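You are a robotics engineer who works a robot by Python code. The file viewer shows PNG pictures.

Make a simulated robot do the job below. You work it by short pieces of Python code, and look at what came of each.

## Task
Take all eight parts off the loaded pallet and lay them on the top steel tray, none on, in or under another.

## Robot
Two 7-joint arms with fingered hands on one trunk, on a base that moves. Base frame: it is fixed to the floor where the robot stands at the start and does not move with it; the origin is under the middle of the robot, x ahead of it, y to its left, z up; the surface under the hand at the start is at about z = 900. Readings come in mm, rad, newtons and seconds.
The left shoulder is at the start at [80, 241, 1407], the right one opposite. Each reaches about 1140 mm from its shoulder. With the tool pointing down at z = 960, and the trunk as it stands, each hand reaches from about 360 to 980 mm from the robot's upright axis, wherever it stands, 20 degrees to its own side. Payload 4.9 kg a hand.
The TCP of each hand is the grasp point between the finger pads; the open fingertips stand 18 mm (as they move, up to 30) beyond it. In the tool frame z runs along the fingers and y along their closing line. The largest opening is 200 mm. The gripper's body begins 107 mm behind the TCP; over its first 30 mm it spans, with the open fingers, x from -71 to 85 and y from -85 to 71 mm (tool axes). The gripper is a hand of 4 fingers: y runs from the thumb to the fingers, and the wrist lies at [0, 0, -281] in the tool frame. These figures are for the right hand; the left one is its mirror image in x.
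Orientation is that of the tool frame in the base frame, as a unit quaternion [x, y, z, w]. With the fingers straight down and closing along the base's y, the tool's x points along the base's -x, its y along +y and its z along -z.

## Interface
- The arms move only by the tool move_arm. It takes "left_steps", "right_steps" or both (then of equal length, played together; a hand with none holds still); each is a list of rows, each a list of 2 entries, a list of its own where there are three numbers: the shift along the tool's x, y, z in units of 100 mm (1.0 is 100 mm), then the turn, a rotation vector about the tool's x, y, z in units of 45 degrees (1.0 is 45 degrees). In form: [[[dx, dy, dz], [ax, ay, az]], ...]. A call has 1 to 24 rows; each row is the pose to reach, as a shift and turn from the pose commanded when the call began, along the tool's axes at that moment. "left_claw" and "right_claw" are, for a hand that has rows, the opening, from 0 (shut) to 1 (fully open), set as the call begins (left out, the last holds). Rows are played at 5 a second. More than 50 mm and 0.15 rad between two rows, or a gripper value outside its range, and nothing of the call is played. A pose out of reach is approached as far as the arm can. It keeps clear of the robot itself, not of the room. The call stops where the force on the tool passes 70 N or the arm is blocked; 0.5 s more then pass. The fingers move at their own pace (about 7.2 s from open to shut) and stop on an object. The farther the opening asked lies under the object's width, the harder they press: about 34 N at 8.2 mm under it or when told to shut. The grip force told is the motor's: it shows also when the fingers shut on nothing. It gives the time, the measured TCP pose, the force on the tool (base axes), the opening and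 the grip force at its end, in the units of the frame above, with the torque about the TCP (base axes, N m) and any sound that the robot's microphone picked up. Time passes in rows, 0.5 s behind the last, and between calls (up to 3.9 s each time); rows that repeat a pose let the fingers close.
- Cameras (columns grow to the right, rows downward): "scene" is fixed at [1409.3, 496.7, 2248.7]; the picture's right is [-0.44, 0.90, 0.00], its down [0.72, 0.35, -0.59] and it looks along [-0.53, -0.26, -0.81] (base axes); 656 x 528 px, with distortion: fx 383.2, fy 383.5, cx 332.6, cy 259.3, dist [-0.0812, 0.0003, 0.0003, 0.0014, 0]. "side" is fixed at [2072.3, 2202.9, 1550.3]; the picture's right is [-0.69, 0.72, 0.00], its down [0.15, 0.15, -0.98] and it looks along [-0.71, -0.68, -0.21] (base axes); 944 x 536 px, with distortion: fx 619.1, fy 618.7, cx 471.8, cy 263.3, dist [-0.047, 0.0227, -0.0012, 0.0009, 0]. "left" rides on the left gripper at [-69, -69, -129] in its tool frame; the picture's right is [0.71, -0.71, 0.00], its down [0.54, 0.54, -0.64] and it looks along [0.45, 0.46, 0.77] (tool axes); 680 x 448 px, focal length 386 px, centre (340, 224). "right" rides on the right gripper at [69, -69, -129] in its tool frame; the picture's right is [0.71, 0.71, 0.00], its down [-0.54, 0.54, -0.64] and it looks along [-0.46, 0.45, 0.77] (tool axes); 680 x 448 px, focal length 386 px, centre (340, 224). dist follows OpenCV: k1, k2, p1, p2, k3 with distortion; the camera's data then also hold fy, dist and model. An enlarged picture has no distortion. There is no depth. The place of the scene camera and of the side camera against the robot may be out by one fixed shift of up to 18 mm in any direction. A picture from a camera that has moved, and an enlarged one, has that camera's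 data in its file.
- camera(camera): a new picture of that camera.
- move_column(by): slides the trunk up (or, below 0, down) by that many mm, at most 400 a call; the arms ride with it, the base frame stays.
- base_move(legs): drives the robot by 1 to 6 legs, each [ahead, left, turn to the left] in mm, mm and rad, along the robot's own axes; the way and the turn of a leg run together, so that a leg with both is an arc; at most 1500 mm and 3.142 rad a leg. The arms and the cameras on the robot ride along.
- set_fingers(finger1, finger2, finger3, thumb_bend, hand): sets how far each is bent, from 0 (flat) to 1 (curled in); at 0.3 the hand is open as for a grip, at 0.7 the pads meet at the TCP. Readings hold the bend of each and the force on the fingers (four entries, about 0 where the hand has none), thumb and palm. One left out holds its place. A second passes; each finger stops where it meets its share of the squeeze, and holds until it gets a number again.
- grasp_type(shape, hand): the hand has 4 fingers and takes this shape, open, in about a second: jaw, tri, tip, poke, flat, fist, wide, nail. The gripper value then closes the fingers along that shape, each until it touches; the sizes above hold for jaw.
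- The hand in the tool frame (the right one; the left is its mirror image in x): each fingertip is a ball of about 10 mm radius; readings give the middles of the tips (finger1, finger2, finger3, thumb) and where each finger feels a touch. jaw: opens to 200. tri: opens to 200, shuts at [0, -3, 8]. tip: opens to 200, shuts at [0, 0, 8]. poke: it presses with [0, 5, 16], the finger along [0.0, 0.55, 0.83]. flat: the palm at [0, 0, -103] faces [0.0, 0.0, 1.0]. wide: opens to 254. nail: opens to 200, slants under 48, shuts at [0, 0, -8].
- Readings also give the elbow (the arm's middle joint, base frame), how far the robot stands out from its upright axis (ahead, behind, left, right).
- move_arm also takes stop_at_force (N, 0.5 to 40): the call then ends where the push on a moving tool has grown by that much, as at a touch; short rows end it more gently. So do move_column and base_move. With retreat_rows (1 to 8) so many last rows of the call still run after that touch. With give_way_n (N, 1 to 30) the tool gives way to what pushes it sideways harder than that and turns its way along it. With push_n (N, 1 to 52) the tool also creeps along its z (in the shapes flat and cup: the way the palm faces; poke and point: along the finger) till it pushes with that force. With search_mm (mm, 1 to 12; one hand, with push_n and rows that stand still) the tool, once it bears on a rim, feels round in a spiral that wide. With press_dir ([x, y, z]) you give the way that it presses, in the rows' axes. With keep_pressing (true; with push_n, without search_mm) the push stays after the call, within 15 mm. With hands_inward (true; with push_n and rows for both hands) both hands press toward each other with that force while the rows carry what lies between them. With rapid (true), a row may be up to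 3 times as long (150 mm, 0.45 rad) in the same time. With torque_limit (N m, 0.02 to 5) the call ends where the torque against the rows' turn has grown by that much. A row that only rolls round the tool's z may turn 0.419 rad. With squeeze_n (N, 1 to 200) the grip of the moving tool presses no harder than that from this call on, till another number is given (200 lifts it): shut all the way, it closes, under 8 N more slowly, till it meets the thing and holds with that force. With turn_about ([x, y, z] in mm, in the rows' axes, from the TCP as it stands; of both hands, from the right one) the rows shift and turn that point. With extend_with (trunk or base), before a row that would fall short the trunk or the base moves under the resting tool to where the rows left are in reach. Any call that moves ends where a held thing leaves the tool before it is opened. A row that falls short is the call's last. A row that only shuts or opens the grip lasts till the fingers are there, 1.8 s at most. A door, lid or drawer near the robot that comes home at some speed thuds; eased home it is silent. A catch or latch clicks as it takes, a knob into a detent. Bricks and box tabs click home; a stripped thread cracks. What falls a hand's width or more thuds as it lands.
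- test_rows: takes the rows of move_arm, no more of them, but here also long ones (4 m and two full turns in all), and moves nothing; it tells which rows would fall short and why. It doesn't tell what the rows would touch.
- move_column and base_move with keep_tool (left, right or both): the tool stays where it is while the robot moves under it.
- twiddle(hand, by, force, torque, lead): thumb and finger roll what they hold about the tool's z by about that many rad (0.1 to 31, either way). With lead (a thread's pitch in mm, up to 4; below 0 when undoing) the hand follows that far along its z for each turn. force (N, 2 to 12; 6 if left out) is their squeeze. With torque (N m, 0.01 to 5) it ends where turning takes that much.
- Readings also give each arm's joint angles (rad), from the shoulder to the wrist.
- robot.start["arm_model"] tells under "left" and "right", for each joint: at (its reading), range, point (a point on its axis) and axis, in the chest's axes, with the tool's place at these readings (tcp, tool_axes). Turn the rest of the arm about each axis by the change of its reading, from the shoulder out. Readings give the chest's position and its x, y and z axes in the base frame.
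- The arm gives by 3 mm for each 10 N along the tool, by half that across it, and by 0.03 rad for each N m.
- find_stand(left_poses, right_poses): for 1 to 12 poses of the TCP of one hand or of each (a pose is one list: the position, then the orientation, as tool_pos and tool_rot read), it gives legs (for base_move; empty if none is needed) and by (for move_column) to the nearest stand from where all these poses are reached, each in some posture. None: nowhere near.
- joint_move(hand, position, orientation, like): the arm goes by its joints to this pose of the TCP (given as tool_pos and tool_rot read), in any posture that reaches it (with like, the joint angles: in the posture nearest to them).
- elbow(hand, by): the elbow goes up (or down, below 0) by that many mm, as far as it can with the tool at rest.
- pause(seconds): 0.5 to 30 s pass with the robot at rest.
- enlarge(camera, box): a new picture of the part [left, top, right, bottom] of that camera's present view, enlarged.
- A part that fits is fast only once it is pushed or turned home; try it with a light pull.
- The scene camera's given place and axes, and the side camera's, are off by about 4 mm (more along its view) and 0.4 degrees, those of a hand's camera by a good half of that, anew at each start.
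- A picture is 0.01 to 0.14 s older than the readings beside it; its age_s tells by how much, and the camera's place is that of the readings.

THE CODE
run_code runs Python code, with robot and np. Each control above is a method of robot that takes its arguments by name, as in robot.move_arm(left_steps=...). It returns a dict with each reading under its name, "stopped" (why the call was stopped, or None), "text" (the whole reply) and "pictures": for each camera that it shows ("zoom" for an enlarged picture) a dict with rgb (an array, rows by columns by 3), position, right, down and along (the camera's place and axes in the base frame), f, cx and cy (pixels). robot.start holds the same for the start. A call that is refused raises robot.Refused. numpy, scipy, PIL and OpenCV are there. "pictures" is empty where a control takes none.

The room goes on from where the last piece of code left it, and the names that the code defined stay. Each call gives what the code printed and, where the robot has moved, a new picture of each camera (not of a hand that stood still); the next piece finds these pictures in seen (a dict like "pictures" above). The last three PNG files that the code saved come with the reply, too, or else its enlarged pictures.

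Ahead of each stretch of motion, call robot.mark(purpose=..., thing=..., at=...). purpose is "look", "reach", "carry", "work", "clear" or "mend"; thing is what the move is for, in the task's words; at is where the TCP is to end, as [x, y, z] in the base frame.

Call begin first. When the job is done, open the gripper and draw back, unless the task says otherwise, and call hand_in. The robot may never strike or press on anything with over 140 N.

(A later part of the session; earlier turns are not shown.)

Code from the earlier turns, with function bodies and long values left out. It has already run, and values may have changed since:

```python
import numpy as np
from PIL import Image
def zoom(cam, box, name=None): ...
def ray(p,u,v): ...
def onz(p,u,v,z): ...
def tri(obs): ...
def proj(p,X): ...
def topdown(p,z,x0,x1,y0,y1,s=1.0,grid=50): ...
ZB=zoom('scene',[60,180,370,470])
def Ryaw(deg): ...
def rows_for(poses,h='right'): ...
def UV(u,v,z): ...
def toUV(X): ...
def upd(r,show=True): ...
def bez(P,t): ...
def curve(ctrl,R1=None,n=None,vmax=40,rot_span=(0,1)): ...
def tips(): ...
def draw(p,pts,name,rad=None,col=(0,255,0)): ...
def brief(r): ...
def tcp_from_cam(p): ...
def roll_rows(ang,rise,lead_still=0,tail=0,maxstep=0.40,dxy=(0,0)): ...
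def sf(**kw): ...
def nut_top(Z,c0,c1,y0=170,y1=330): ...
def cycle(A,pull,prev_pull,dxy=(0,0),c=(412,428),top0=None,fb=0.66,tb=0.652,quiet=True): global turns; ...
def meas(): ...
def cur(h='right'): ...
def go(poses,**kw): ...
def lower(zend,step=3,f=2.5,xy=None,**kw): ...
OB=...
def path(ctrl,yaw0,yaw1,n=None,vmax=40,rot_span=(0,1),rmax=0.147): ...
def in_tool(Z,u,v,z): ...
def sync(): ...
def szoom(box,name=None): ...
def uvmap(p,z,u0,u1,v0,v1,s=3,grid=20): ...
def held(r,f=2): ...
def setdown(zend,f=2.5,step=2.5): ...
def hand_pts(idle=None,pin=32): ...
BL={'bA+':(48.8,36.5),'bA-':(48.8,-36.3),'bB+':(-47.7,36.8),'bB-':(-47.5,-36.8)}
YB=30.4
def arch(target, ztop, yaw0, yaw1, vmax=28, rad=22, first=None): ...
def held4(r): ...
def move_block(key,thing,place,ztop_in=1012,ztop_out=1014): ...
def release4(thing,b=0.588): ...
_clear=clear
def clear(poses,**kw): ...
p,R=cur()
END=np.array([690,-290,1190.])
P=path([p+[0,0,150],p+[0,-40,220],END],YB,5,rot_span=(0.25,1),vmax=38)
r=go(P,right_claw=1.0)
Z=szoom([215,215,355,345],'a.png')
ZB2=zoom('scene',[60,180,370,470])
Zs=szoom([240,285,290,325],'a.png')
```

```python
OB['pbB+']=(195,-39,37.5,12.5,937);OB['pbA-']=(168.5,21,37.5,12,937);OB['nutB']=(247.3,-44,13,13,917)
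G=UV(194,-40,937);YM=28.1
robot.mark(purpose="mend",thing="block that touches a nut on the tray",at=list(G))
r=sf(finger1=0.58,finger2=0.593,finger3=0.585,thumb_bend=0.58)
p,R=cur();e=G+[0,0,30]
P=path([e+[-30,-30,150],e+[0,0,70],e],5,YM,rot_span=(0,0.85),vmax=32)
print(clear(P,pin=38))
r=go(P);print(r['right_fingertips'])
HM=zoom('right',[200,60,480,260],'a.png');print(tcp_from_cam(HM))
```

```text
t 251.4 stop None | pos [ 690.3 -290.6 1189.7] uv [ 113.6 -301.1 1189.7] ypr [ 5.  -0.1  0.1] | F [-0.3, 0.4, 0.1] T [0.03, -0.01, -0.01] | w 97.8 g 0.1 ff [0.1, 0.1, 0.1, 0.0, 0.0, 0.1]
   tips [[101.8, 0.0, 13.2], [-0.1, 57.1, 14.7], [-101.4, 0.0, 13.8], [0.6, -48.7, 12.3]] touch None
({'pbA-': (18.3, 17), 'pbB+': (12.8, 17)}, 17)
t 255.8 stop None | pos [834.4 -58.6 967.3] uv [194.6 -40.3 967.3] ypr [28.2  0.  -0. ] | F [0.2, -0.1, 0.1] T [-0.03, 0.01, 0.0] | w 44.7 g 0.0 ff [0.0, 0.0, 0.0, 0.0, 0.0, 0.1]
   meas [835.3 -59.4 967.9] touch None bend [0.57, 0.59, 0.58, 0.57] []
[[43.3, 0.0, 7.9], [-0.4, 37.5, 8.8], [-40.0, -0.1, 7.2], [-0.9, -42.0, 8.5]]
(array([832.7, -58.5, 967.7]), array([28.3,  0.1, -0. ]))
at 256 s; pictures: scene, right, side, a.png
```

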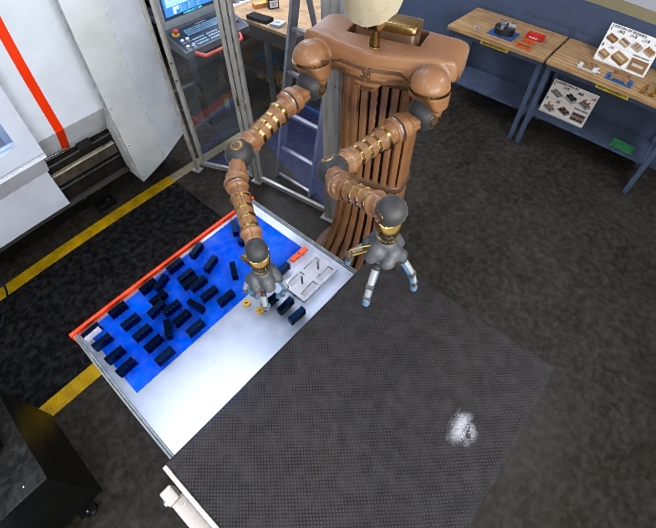

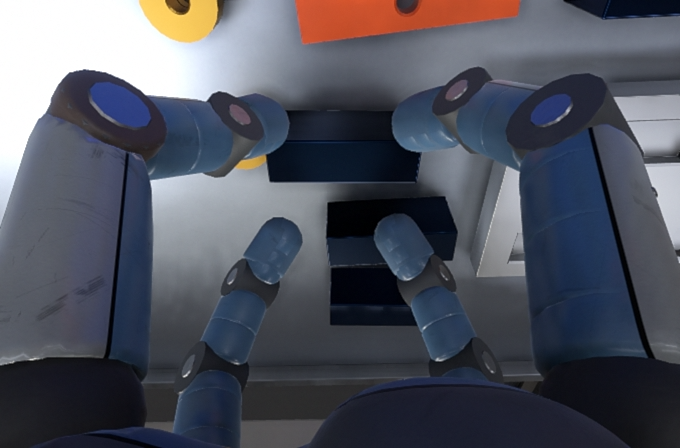

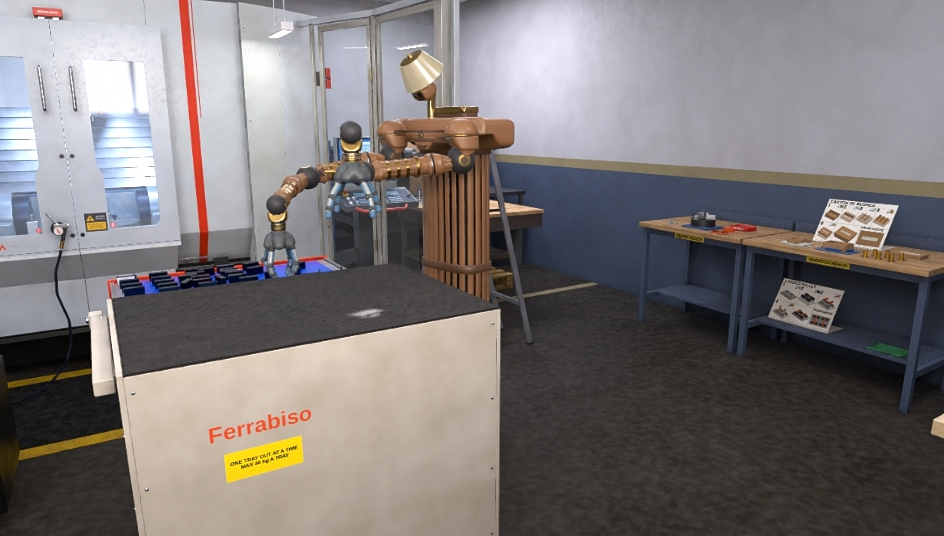

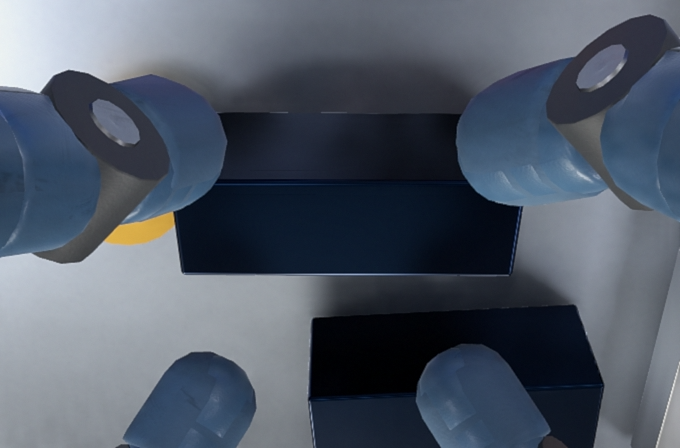

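```python
p,R=cur()
for z in (936.5,935):
    print([toUV(p+R.apply(in_tool(HM,u,v,p[2]-z))) for u,v in [(182,274),(513,276),(340,182),(309,399),(603,386)]])
P=path([G+[0,0,15],G],YM,YM,n=6)
print(_clear(P,pin=37.5))
r=go(P,stop_at_force=4)
assert not r['stopped'] and max(r['right_finger forces'])<1
r=sf(finger1=0.65,finger2=0.65,finger3=0.65,thumb_bend=0.648)
assert sorted(r['right_finger forces'])[2]>1.5
p,R=cur();T_=UV(167,-46,937)
robot.mark(purpose="mend",thing="block that touches a nut on the tray",at=list(T_))
r=go(path([p+[-3,0,12],T_+[0,0,14],T_+[0,0,5]],YM,YB,n=7))
assert held4(r)
r=setdown(929,f=3,step=2)
zoom('right',[180,80,500,300],'a.png')
```

```text
[array([229.9, -32.1, 936.5]), array([156.7, -28.7, 936.5]), array([194.1, -53.2, 936.5]), array([204.1,   6.2, 936.5]), array([131.7,   4.7, 936.5])]
[array([230.2, -31.1, 935. ]), array([156.4, -27.7, 935. ]), array([194.1, -52.4, 935. ]), array([204.2,   7.5, 935. ]), array([131.2,   6. , 935. ])]
({'nutB': (9.8, 6), 'cA': (17.6, 6), 'pbA-': (2.9, 6), 'pbB+': (0.4, 4)}, 6)
t 257.7 stop None | pos [833.7 -57.7 936.7] uv [193.7 -39.5 936.7] ypr [28.2  0.  -0. ] | F [1.3, -0.2, -0.5] T [0.01, -0.04, 0.06] | w 44.7 g 0.0 ff [0.0, 0.0, 0.0, 0.0, 0.1, 0.0]
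   meas [833.5 -56.7 936.1] touch None bend [0.57, 0.59, 0.58, 0.57] []
t 259.0 stop None | pos [833.7 -57.7 936.7] uv [193.7 -39.5 936.7] ypr [28.2  0.  -0. ] | F [-0.8, 0.3, 0.0] T [0.0, 0.06, 0.02] | w 21.1 g 17.9 ff [8.3, 9.1, 9.3, 0.1, 10.1, 0.0]
   tips [[26.4, -1.2, 11.1], [-0.8, 25.3, 10.2], [-27.0, 1.8, 10.8], [0.2, -25.4, 7.9]] touch [[21.8, 4.0, 11.1], [4.0, 18.4, 10.4], [-21.9, -3.5, 11.6], [-5.2, -19.8, 8.1]]
t 260.8 stop None | pos [804.9 -57.  941.5] uv [165.7 -46.1 941.5] ypr [30.3  0.2  0.3] | F [0.1, 0.2, -1.4] T [0.01, 0.01, 0.0] | w 20.6 g 19.8 ff [9.3, 9.9, 10.3, 0.0, 10.8, 0.1]
   meas [802.5 -56.5 940.6] touch [[22.6, 4.1, 9.9], [3.5, 19.5, 9.1], [-22.5, -3.6, 10.2], [-4.5, -19.6, 8.7]] bend [0.63, 0.63, 0.62, 0.63] []
t 262.4 stop stopped in row 5 (right hand): the force on the tool changed by as much as was asked; the commanded pose now lies on the row's line, as far along as the tool got | pos [804.5 -58.  934.9] uv [165.5 -47.2 934.9] ypr [30.3  0.  -0. ] | F [0.2, 0.1, -0.3] T [0.02, 0.02, 0.02] | w 20.6 g 20.9 ff [9.9, 10.3, 10.3, 0.0, 10.8, 0.1]
   meas [804.5 -58.  934.9] touch [[21.3, 3.7, 10.1], [3.4, 19.9, 9.7], [-22.8, -3.7, 9.4], [-4.6, -20.3, 7.6]] bend [0.63, 0.63, 0.62, 0.63] []
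at 262 s; pictures: scene, right, side, a.png
```

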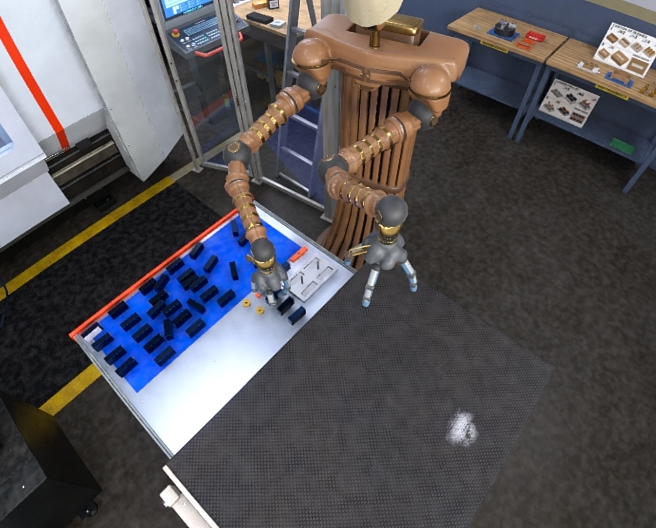

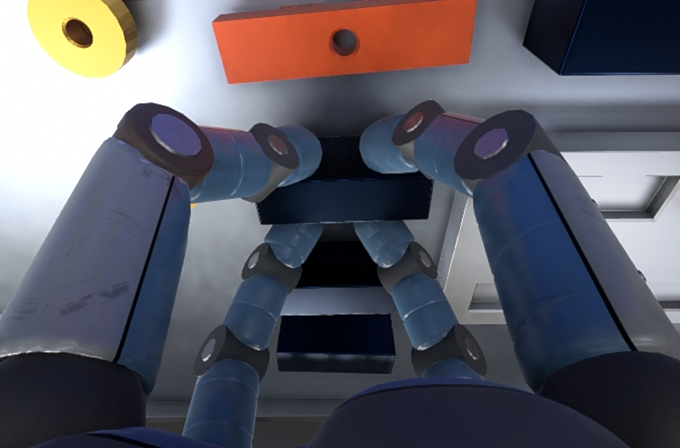

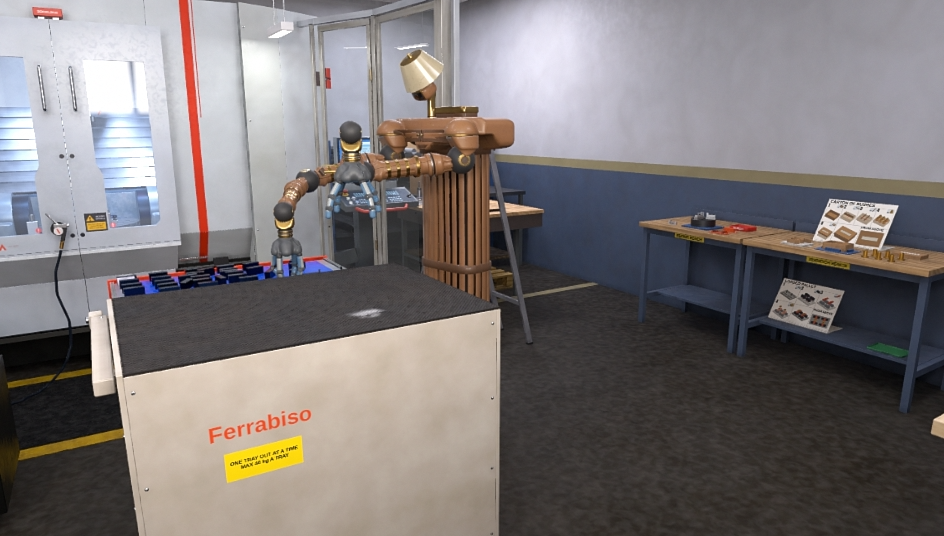

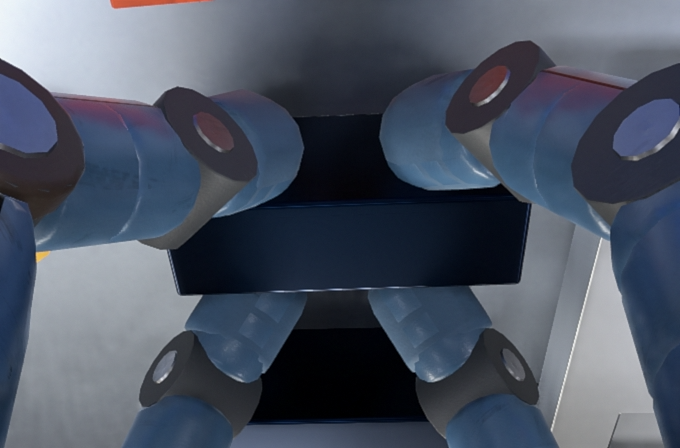

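```python
release4("block")
p,R=cur();END=np.array([740,-270,1190.])
robot.mark(purpose="clear",thing="the parts on the top steel tray",at=list(END))
r=go(path([p+[0,0,60],p+[0,-5,100]],YB,YB,n=6))
p,R=cur()
r=go(path([p+[0,-10,70],END+[15,60,-10],END],YB,15,vmax=36),right_claw=1.0)
Z=szoom([215,215,355,345],'a.png');uvmap(Z,901,-150,340,-260,130,1.9,50).save('b.png')
ZB2=zoom('scene',[60,180,370,470])
Image.fromarray(np.clip(np.abs(ZB['rgb'].astype(int)-ZB2['rgb'].astype(int))*2,0,255).astype(np.uint8)).save('c.png')
```

```text
t 263.4 stop None | pos [804.8 -57.3 934.9] uv [165.6 -46.5 934.9] ypr [30.3  0.  -0. ] | F [0.0, 0.1, 0.5] T [-0.01, -0.02, -0.03] | w 40.6 g 0.1 ff [0.1, 0.0, 0.0, 0.0, 0.0, 0.1]
   tips [[38.7, 0.0, 9.5], [-0.2, 38.9, 7.5], [-39.0, -0.1, 9.6], [-0.2, -39.9, 8.1]] touch None
t 265.1 stop None | pos [ 805.6  -62.5 1035.4] uv [ 167.7  -51.3 1035.4] ypr [30.3 -0.  -0.1] | F [-0.1, 0.6, 0.0] T [0.01, -0.03, 0.0] | w 41.0 g 0.1 ff [0.0, 0.0, 0.0, 0.0, 0.0, 0.0]
   meas [ 807.1  -62.8 1036.2] touch None bend [0.58, 0.58, 0.58, 0.58] []
t 268.3 stop None | pos [ 740.1 -270.7 1189.9] uv [ 156.8 -269.3 1189.9] ypr [15.3 -0.   0.1] | F [0.3, 0.5, -0.3] T [0.0, 0.01, 0.01] | w 200.0 g 0.0 ff [0.0, 0.1, 0.0, 0.0, 0.0, 0.1]
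   meas [ 740.2 -272.  1189.6] touch None bend [0.0, 0.3, 0.0, 0.3] []
at 268 s; pictures: scene, right, side, a.png, b.png, c.png
```

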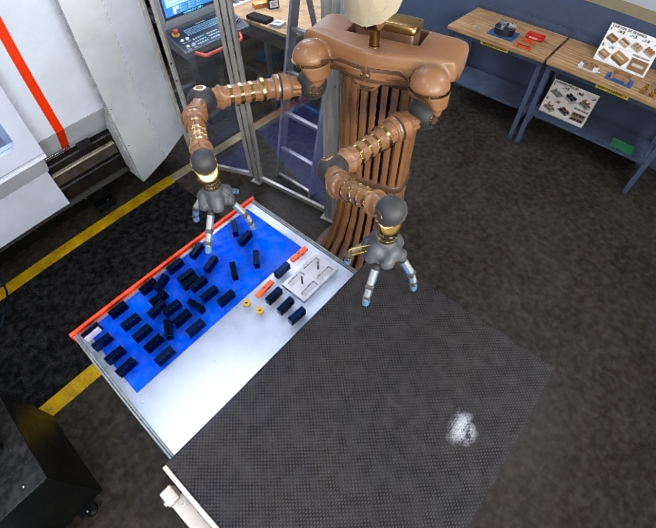

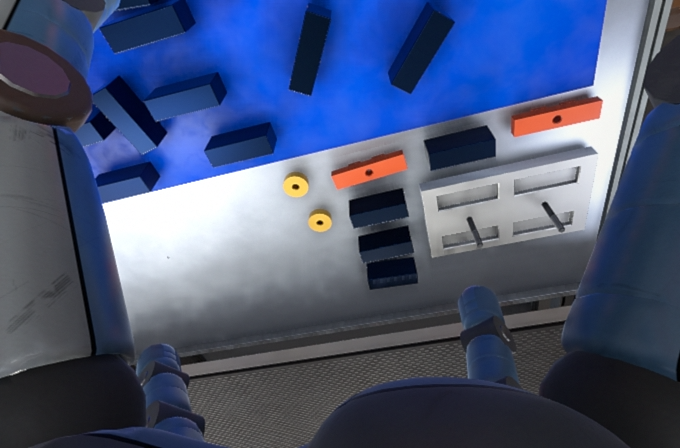

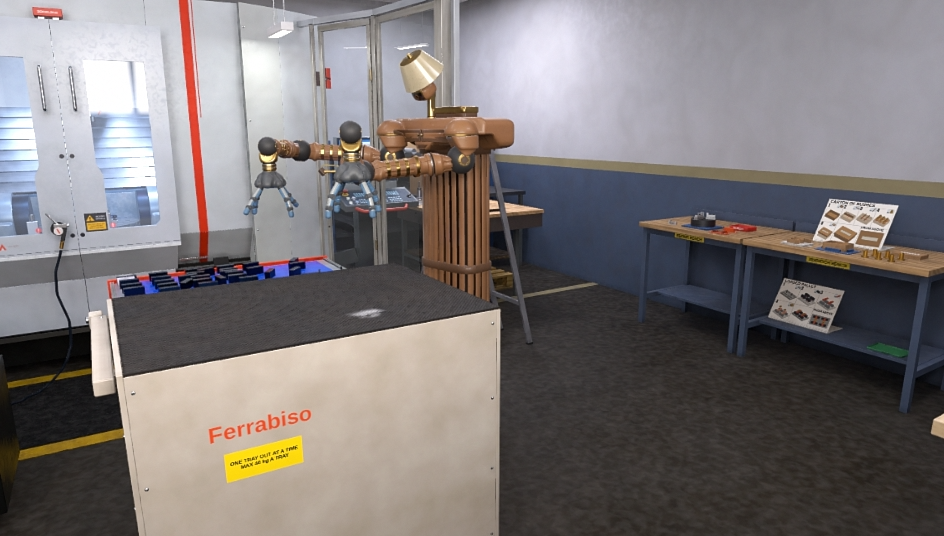

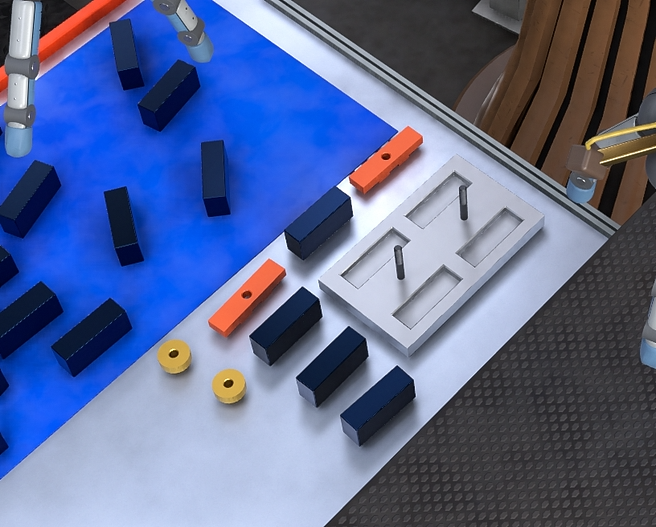

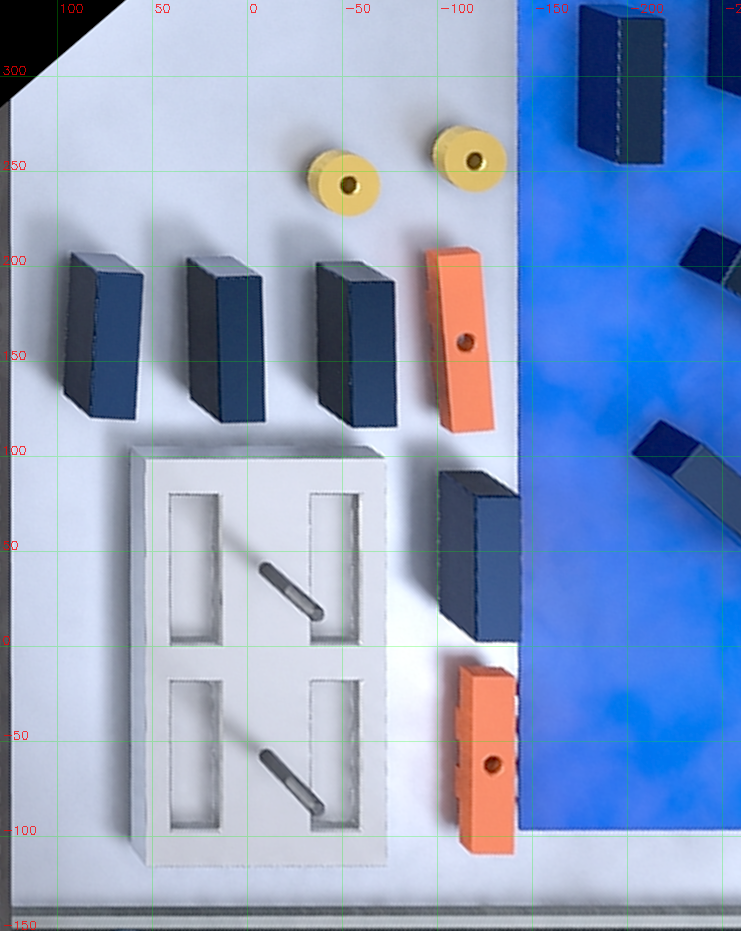

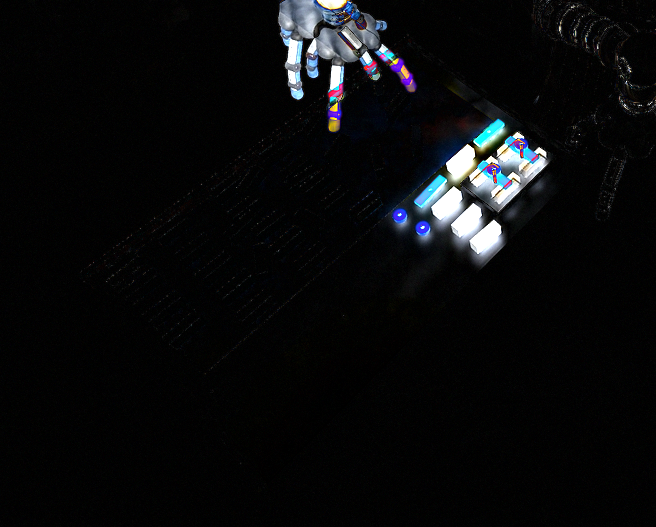

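Request:
hand_in()

```text
Handed in.
```

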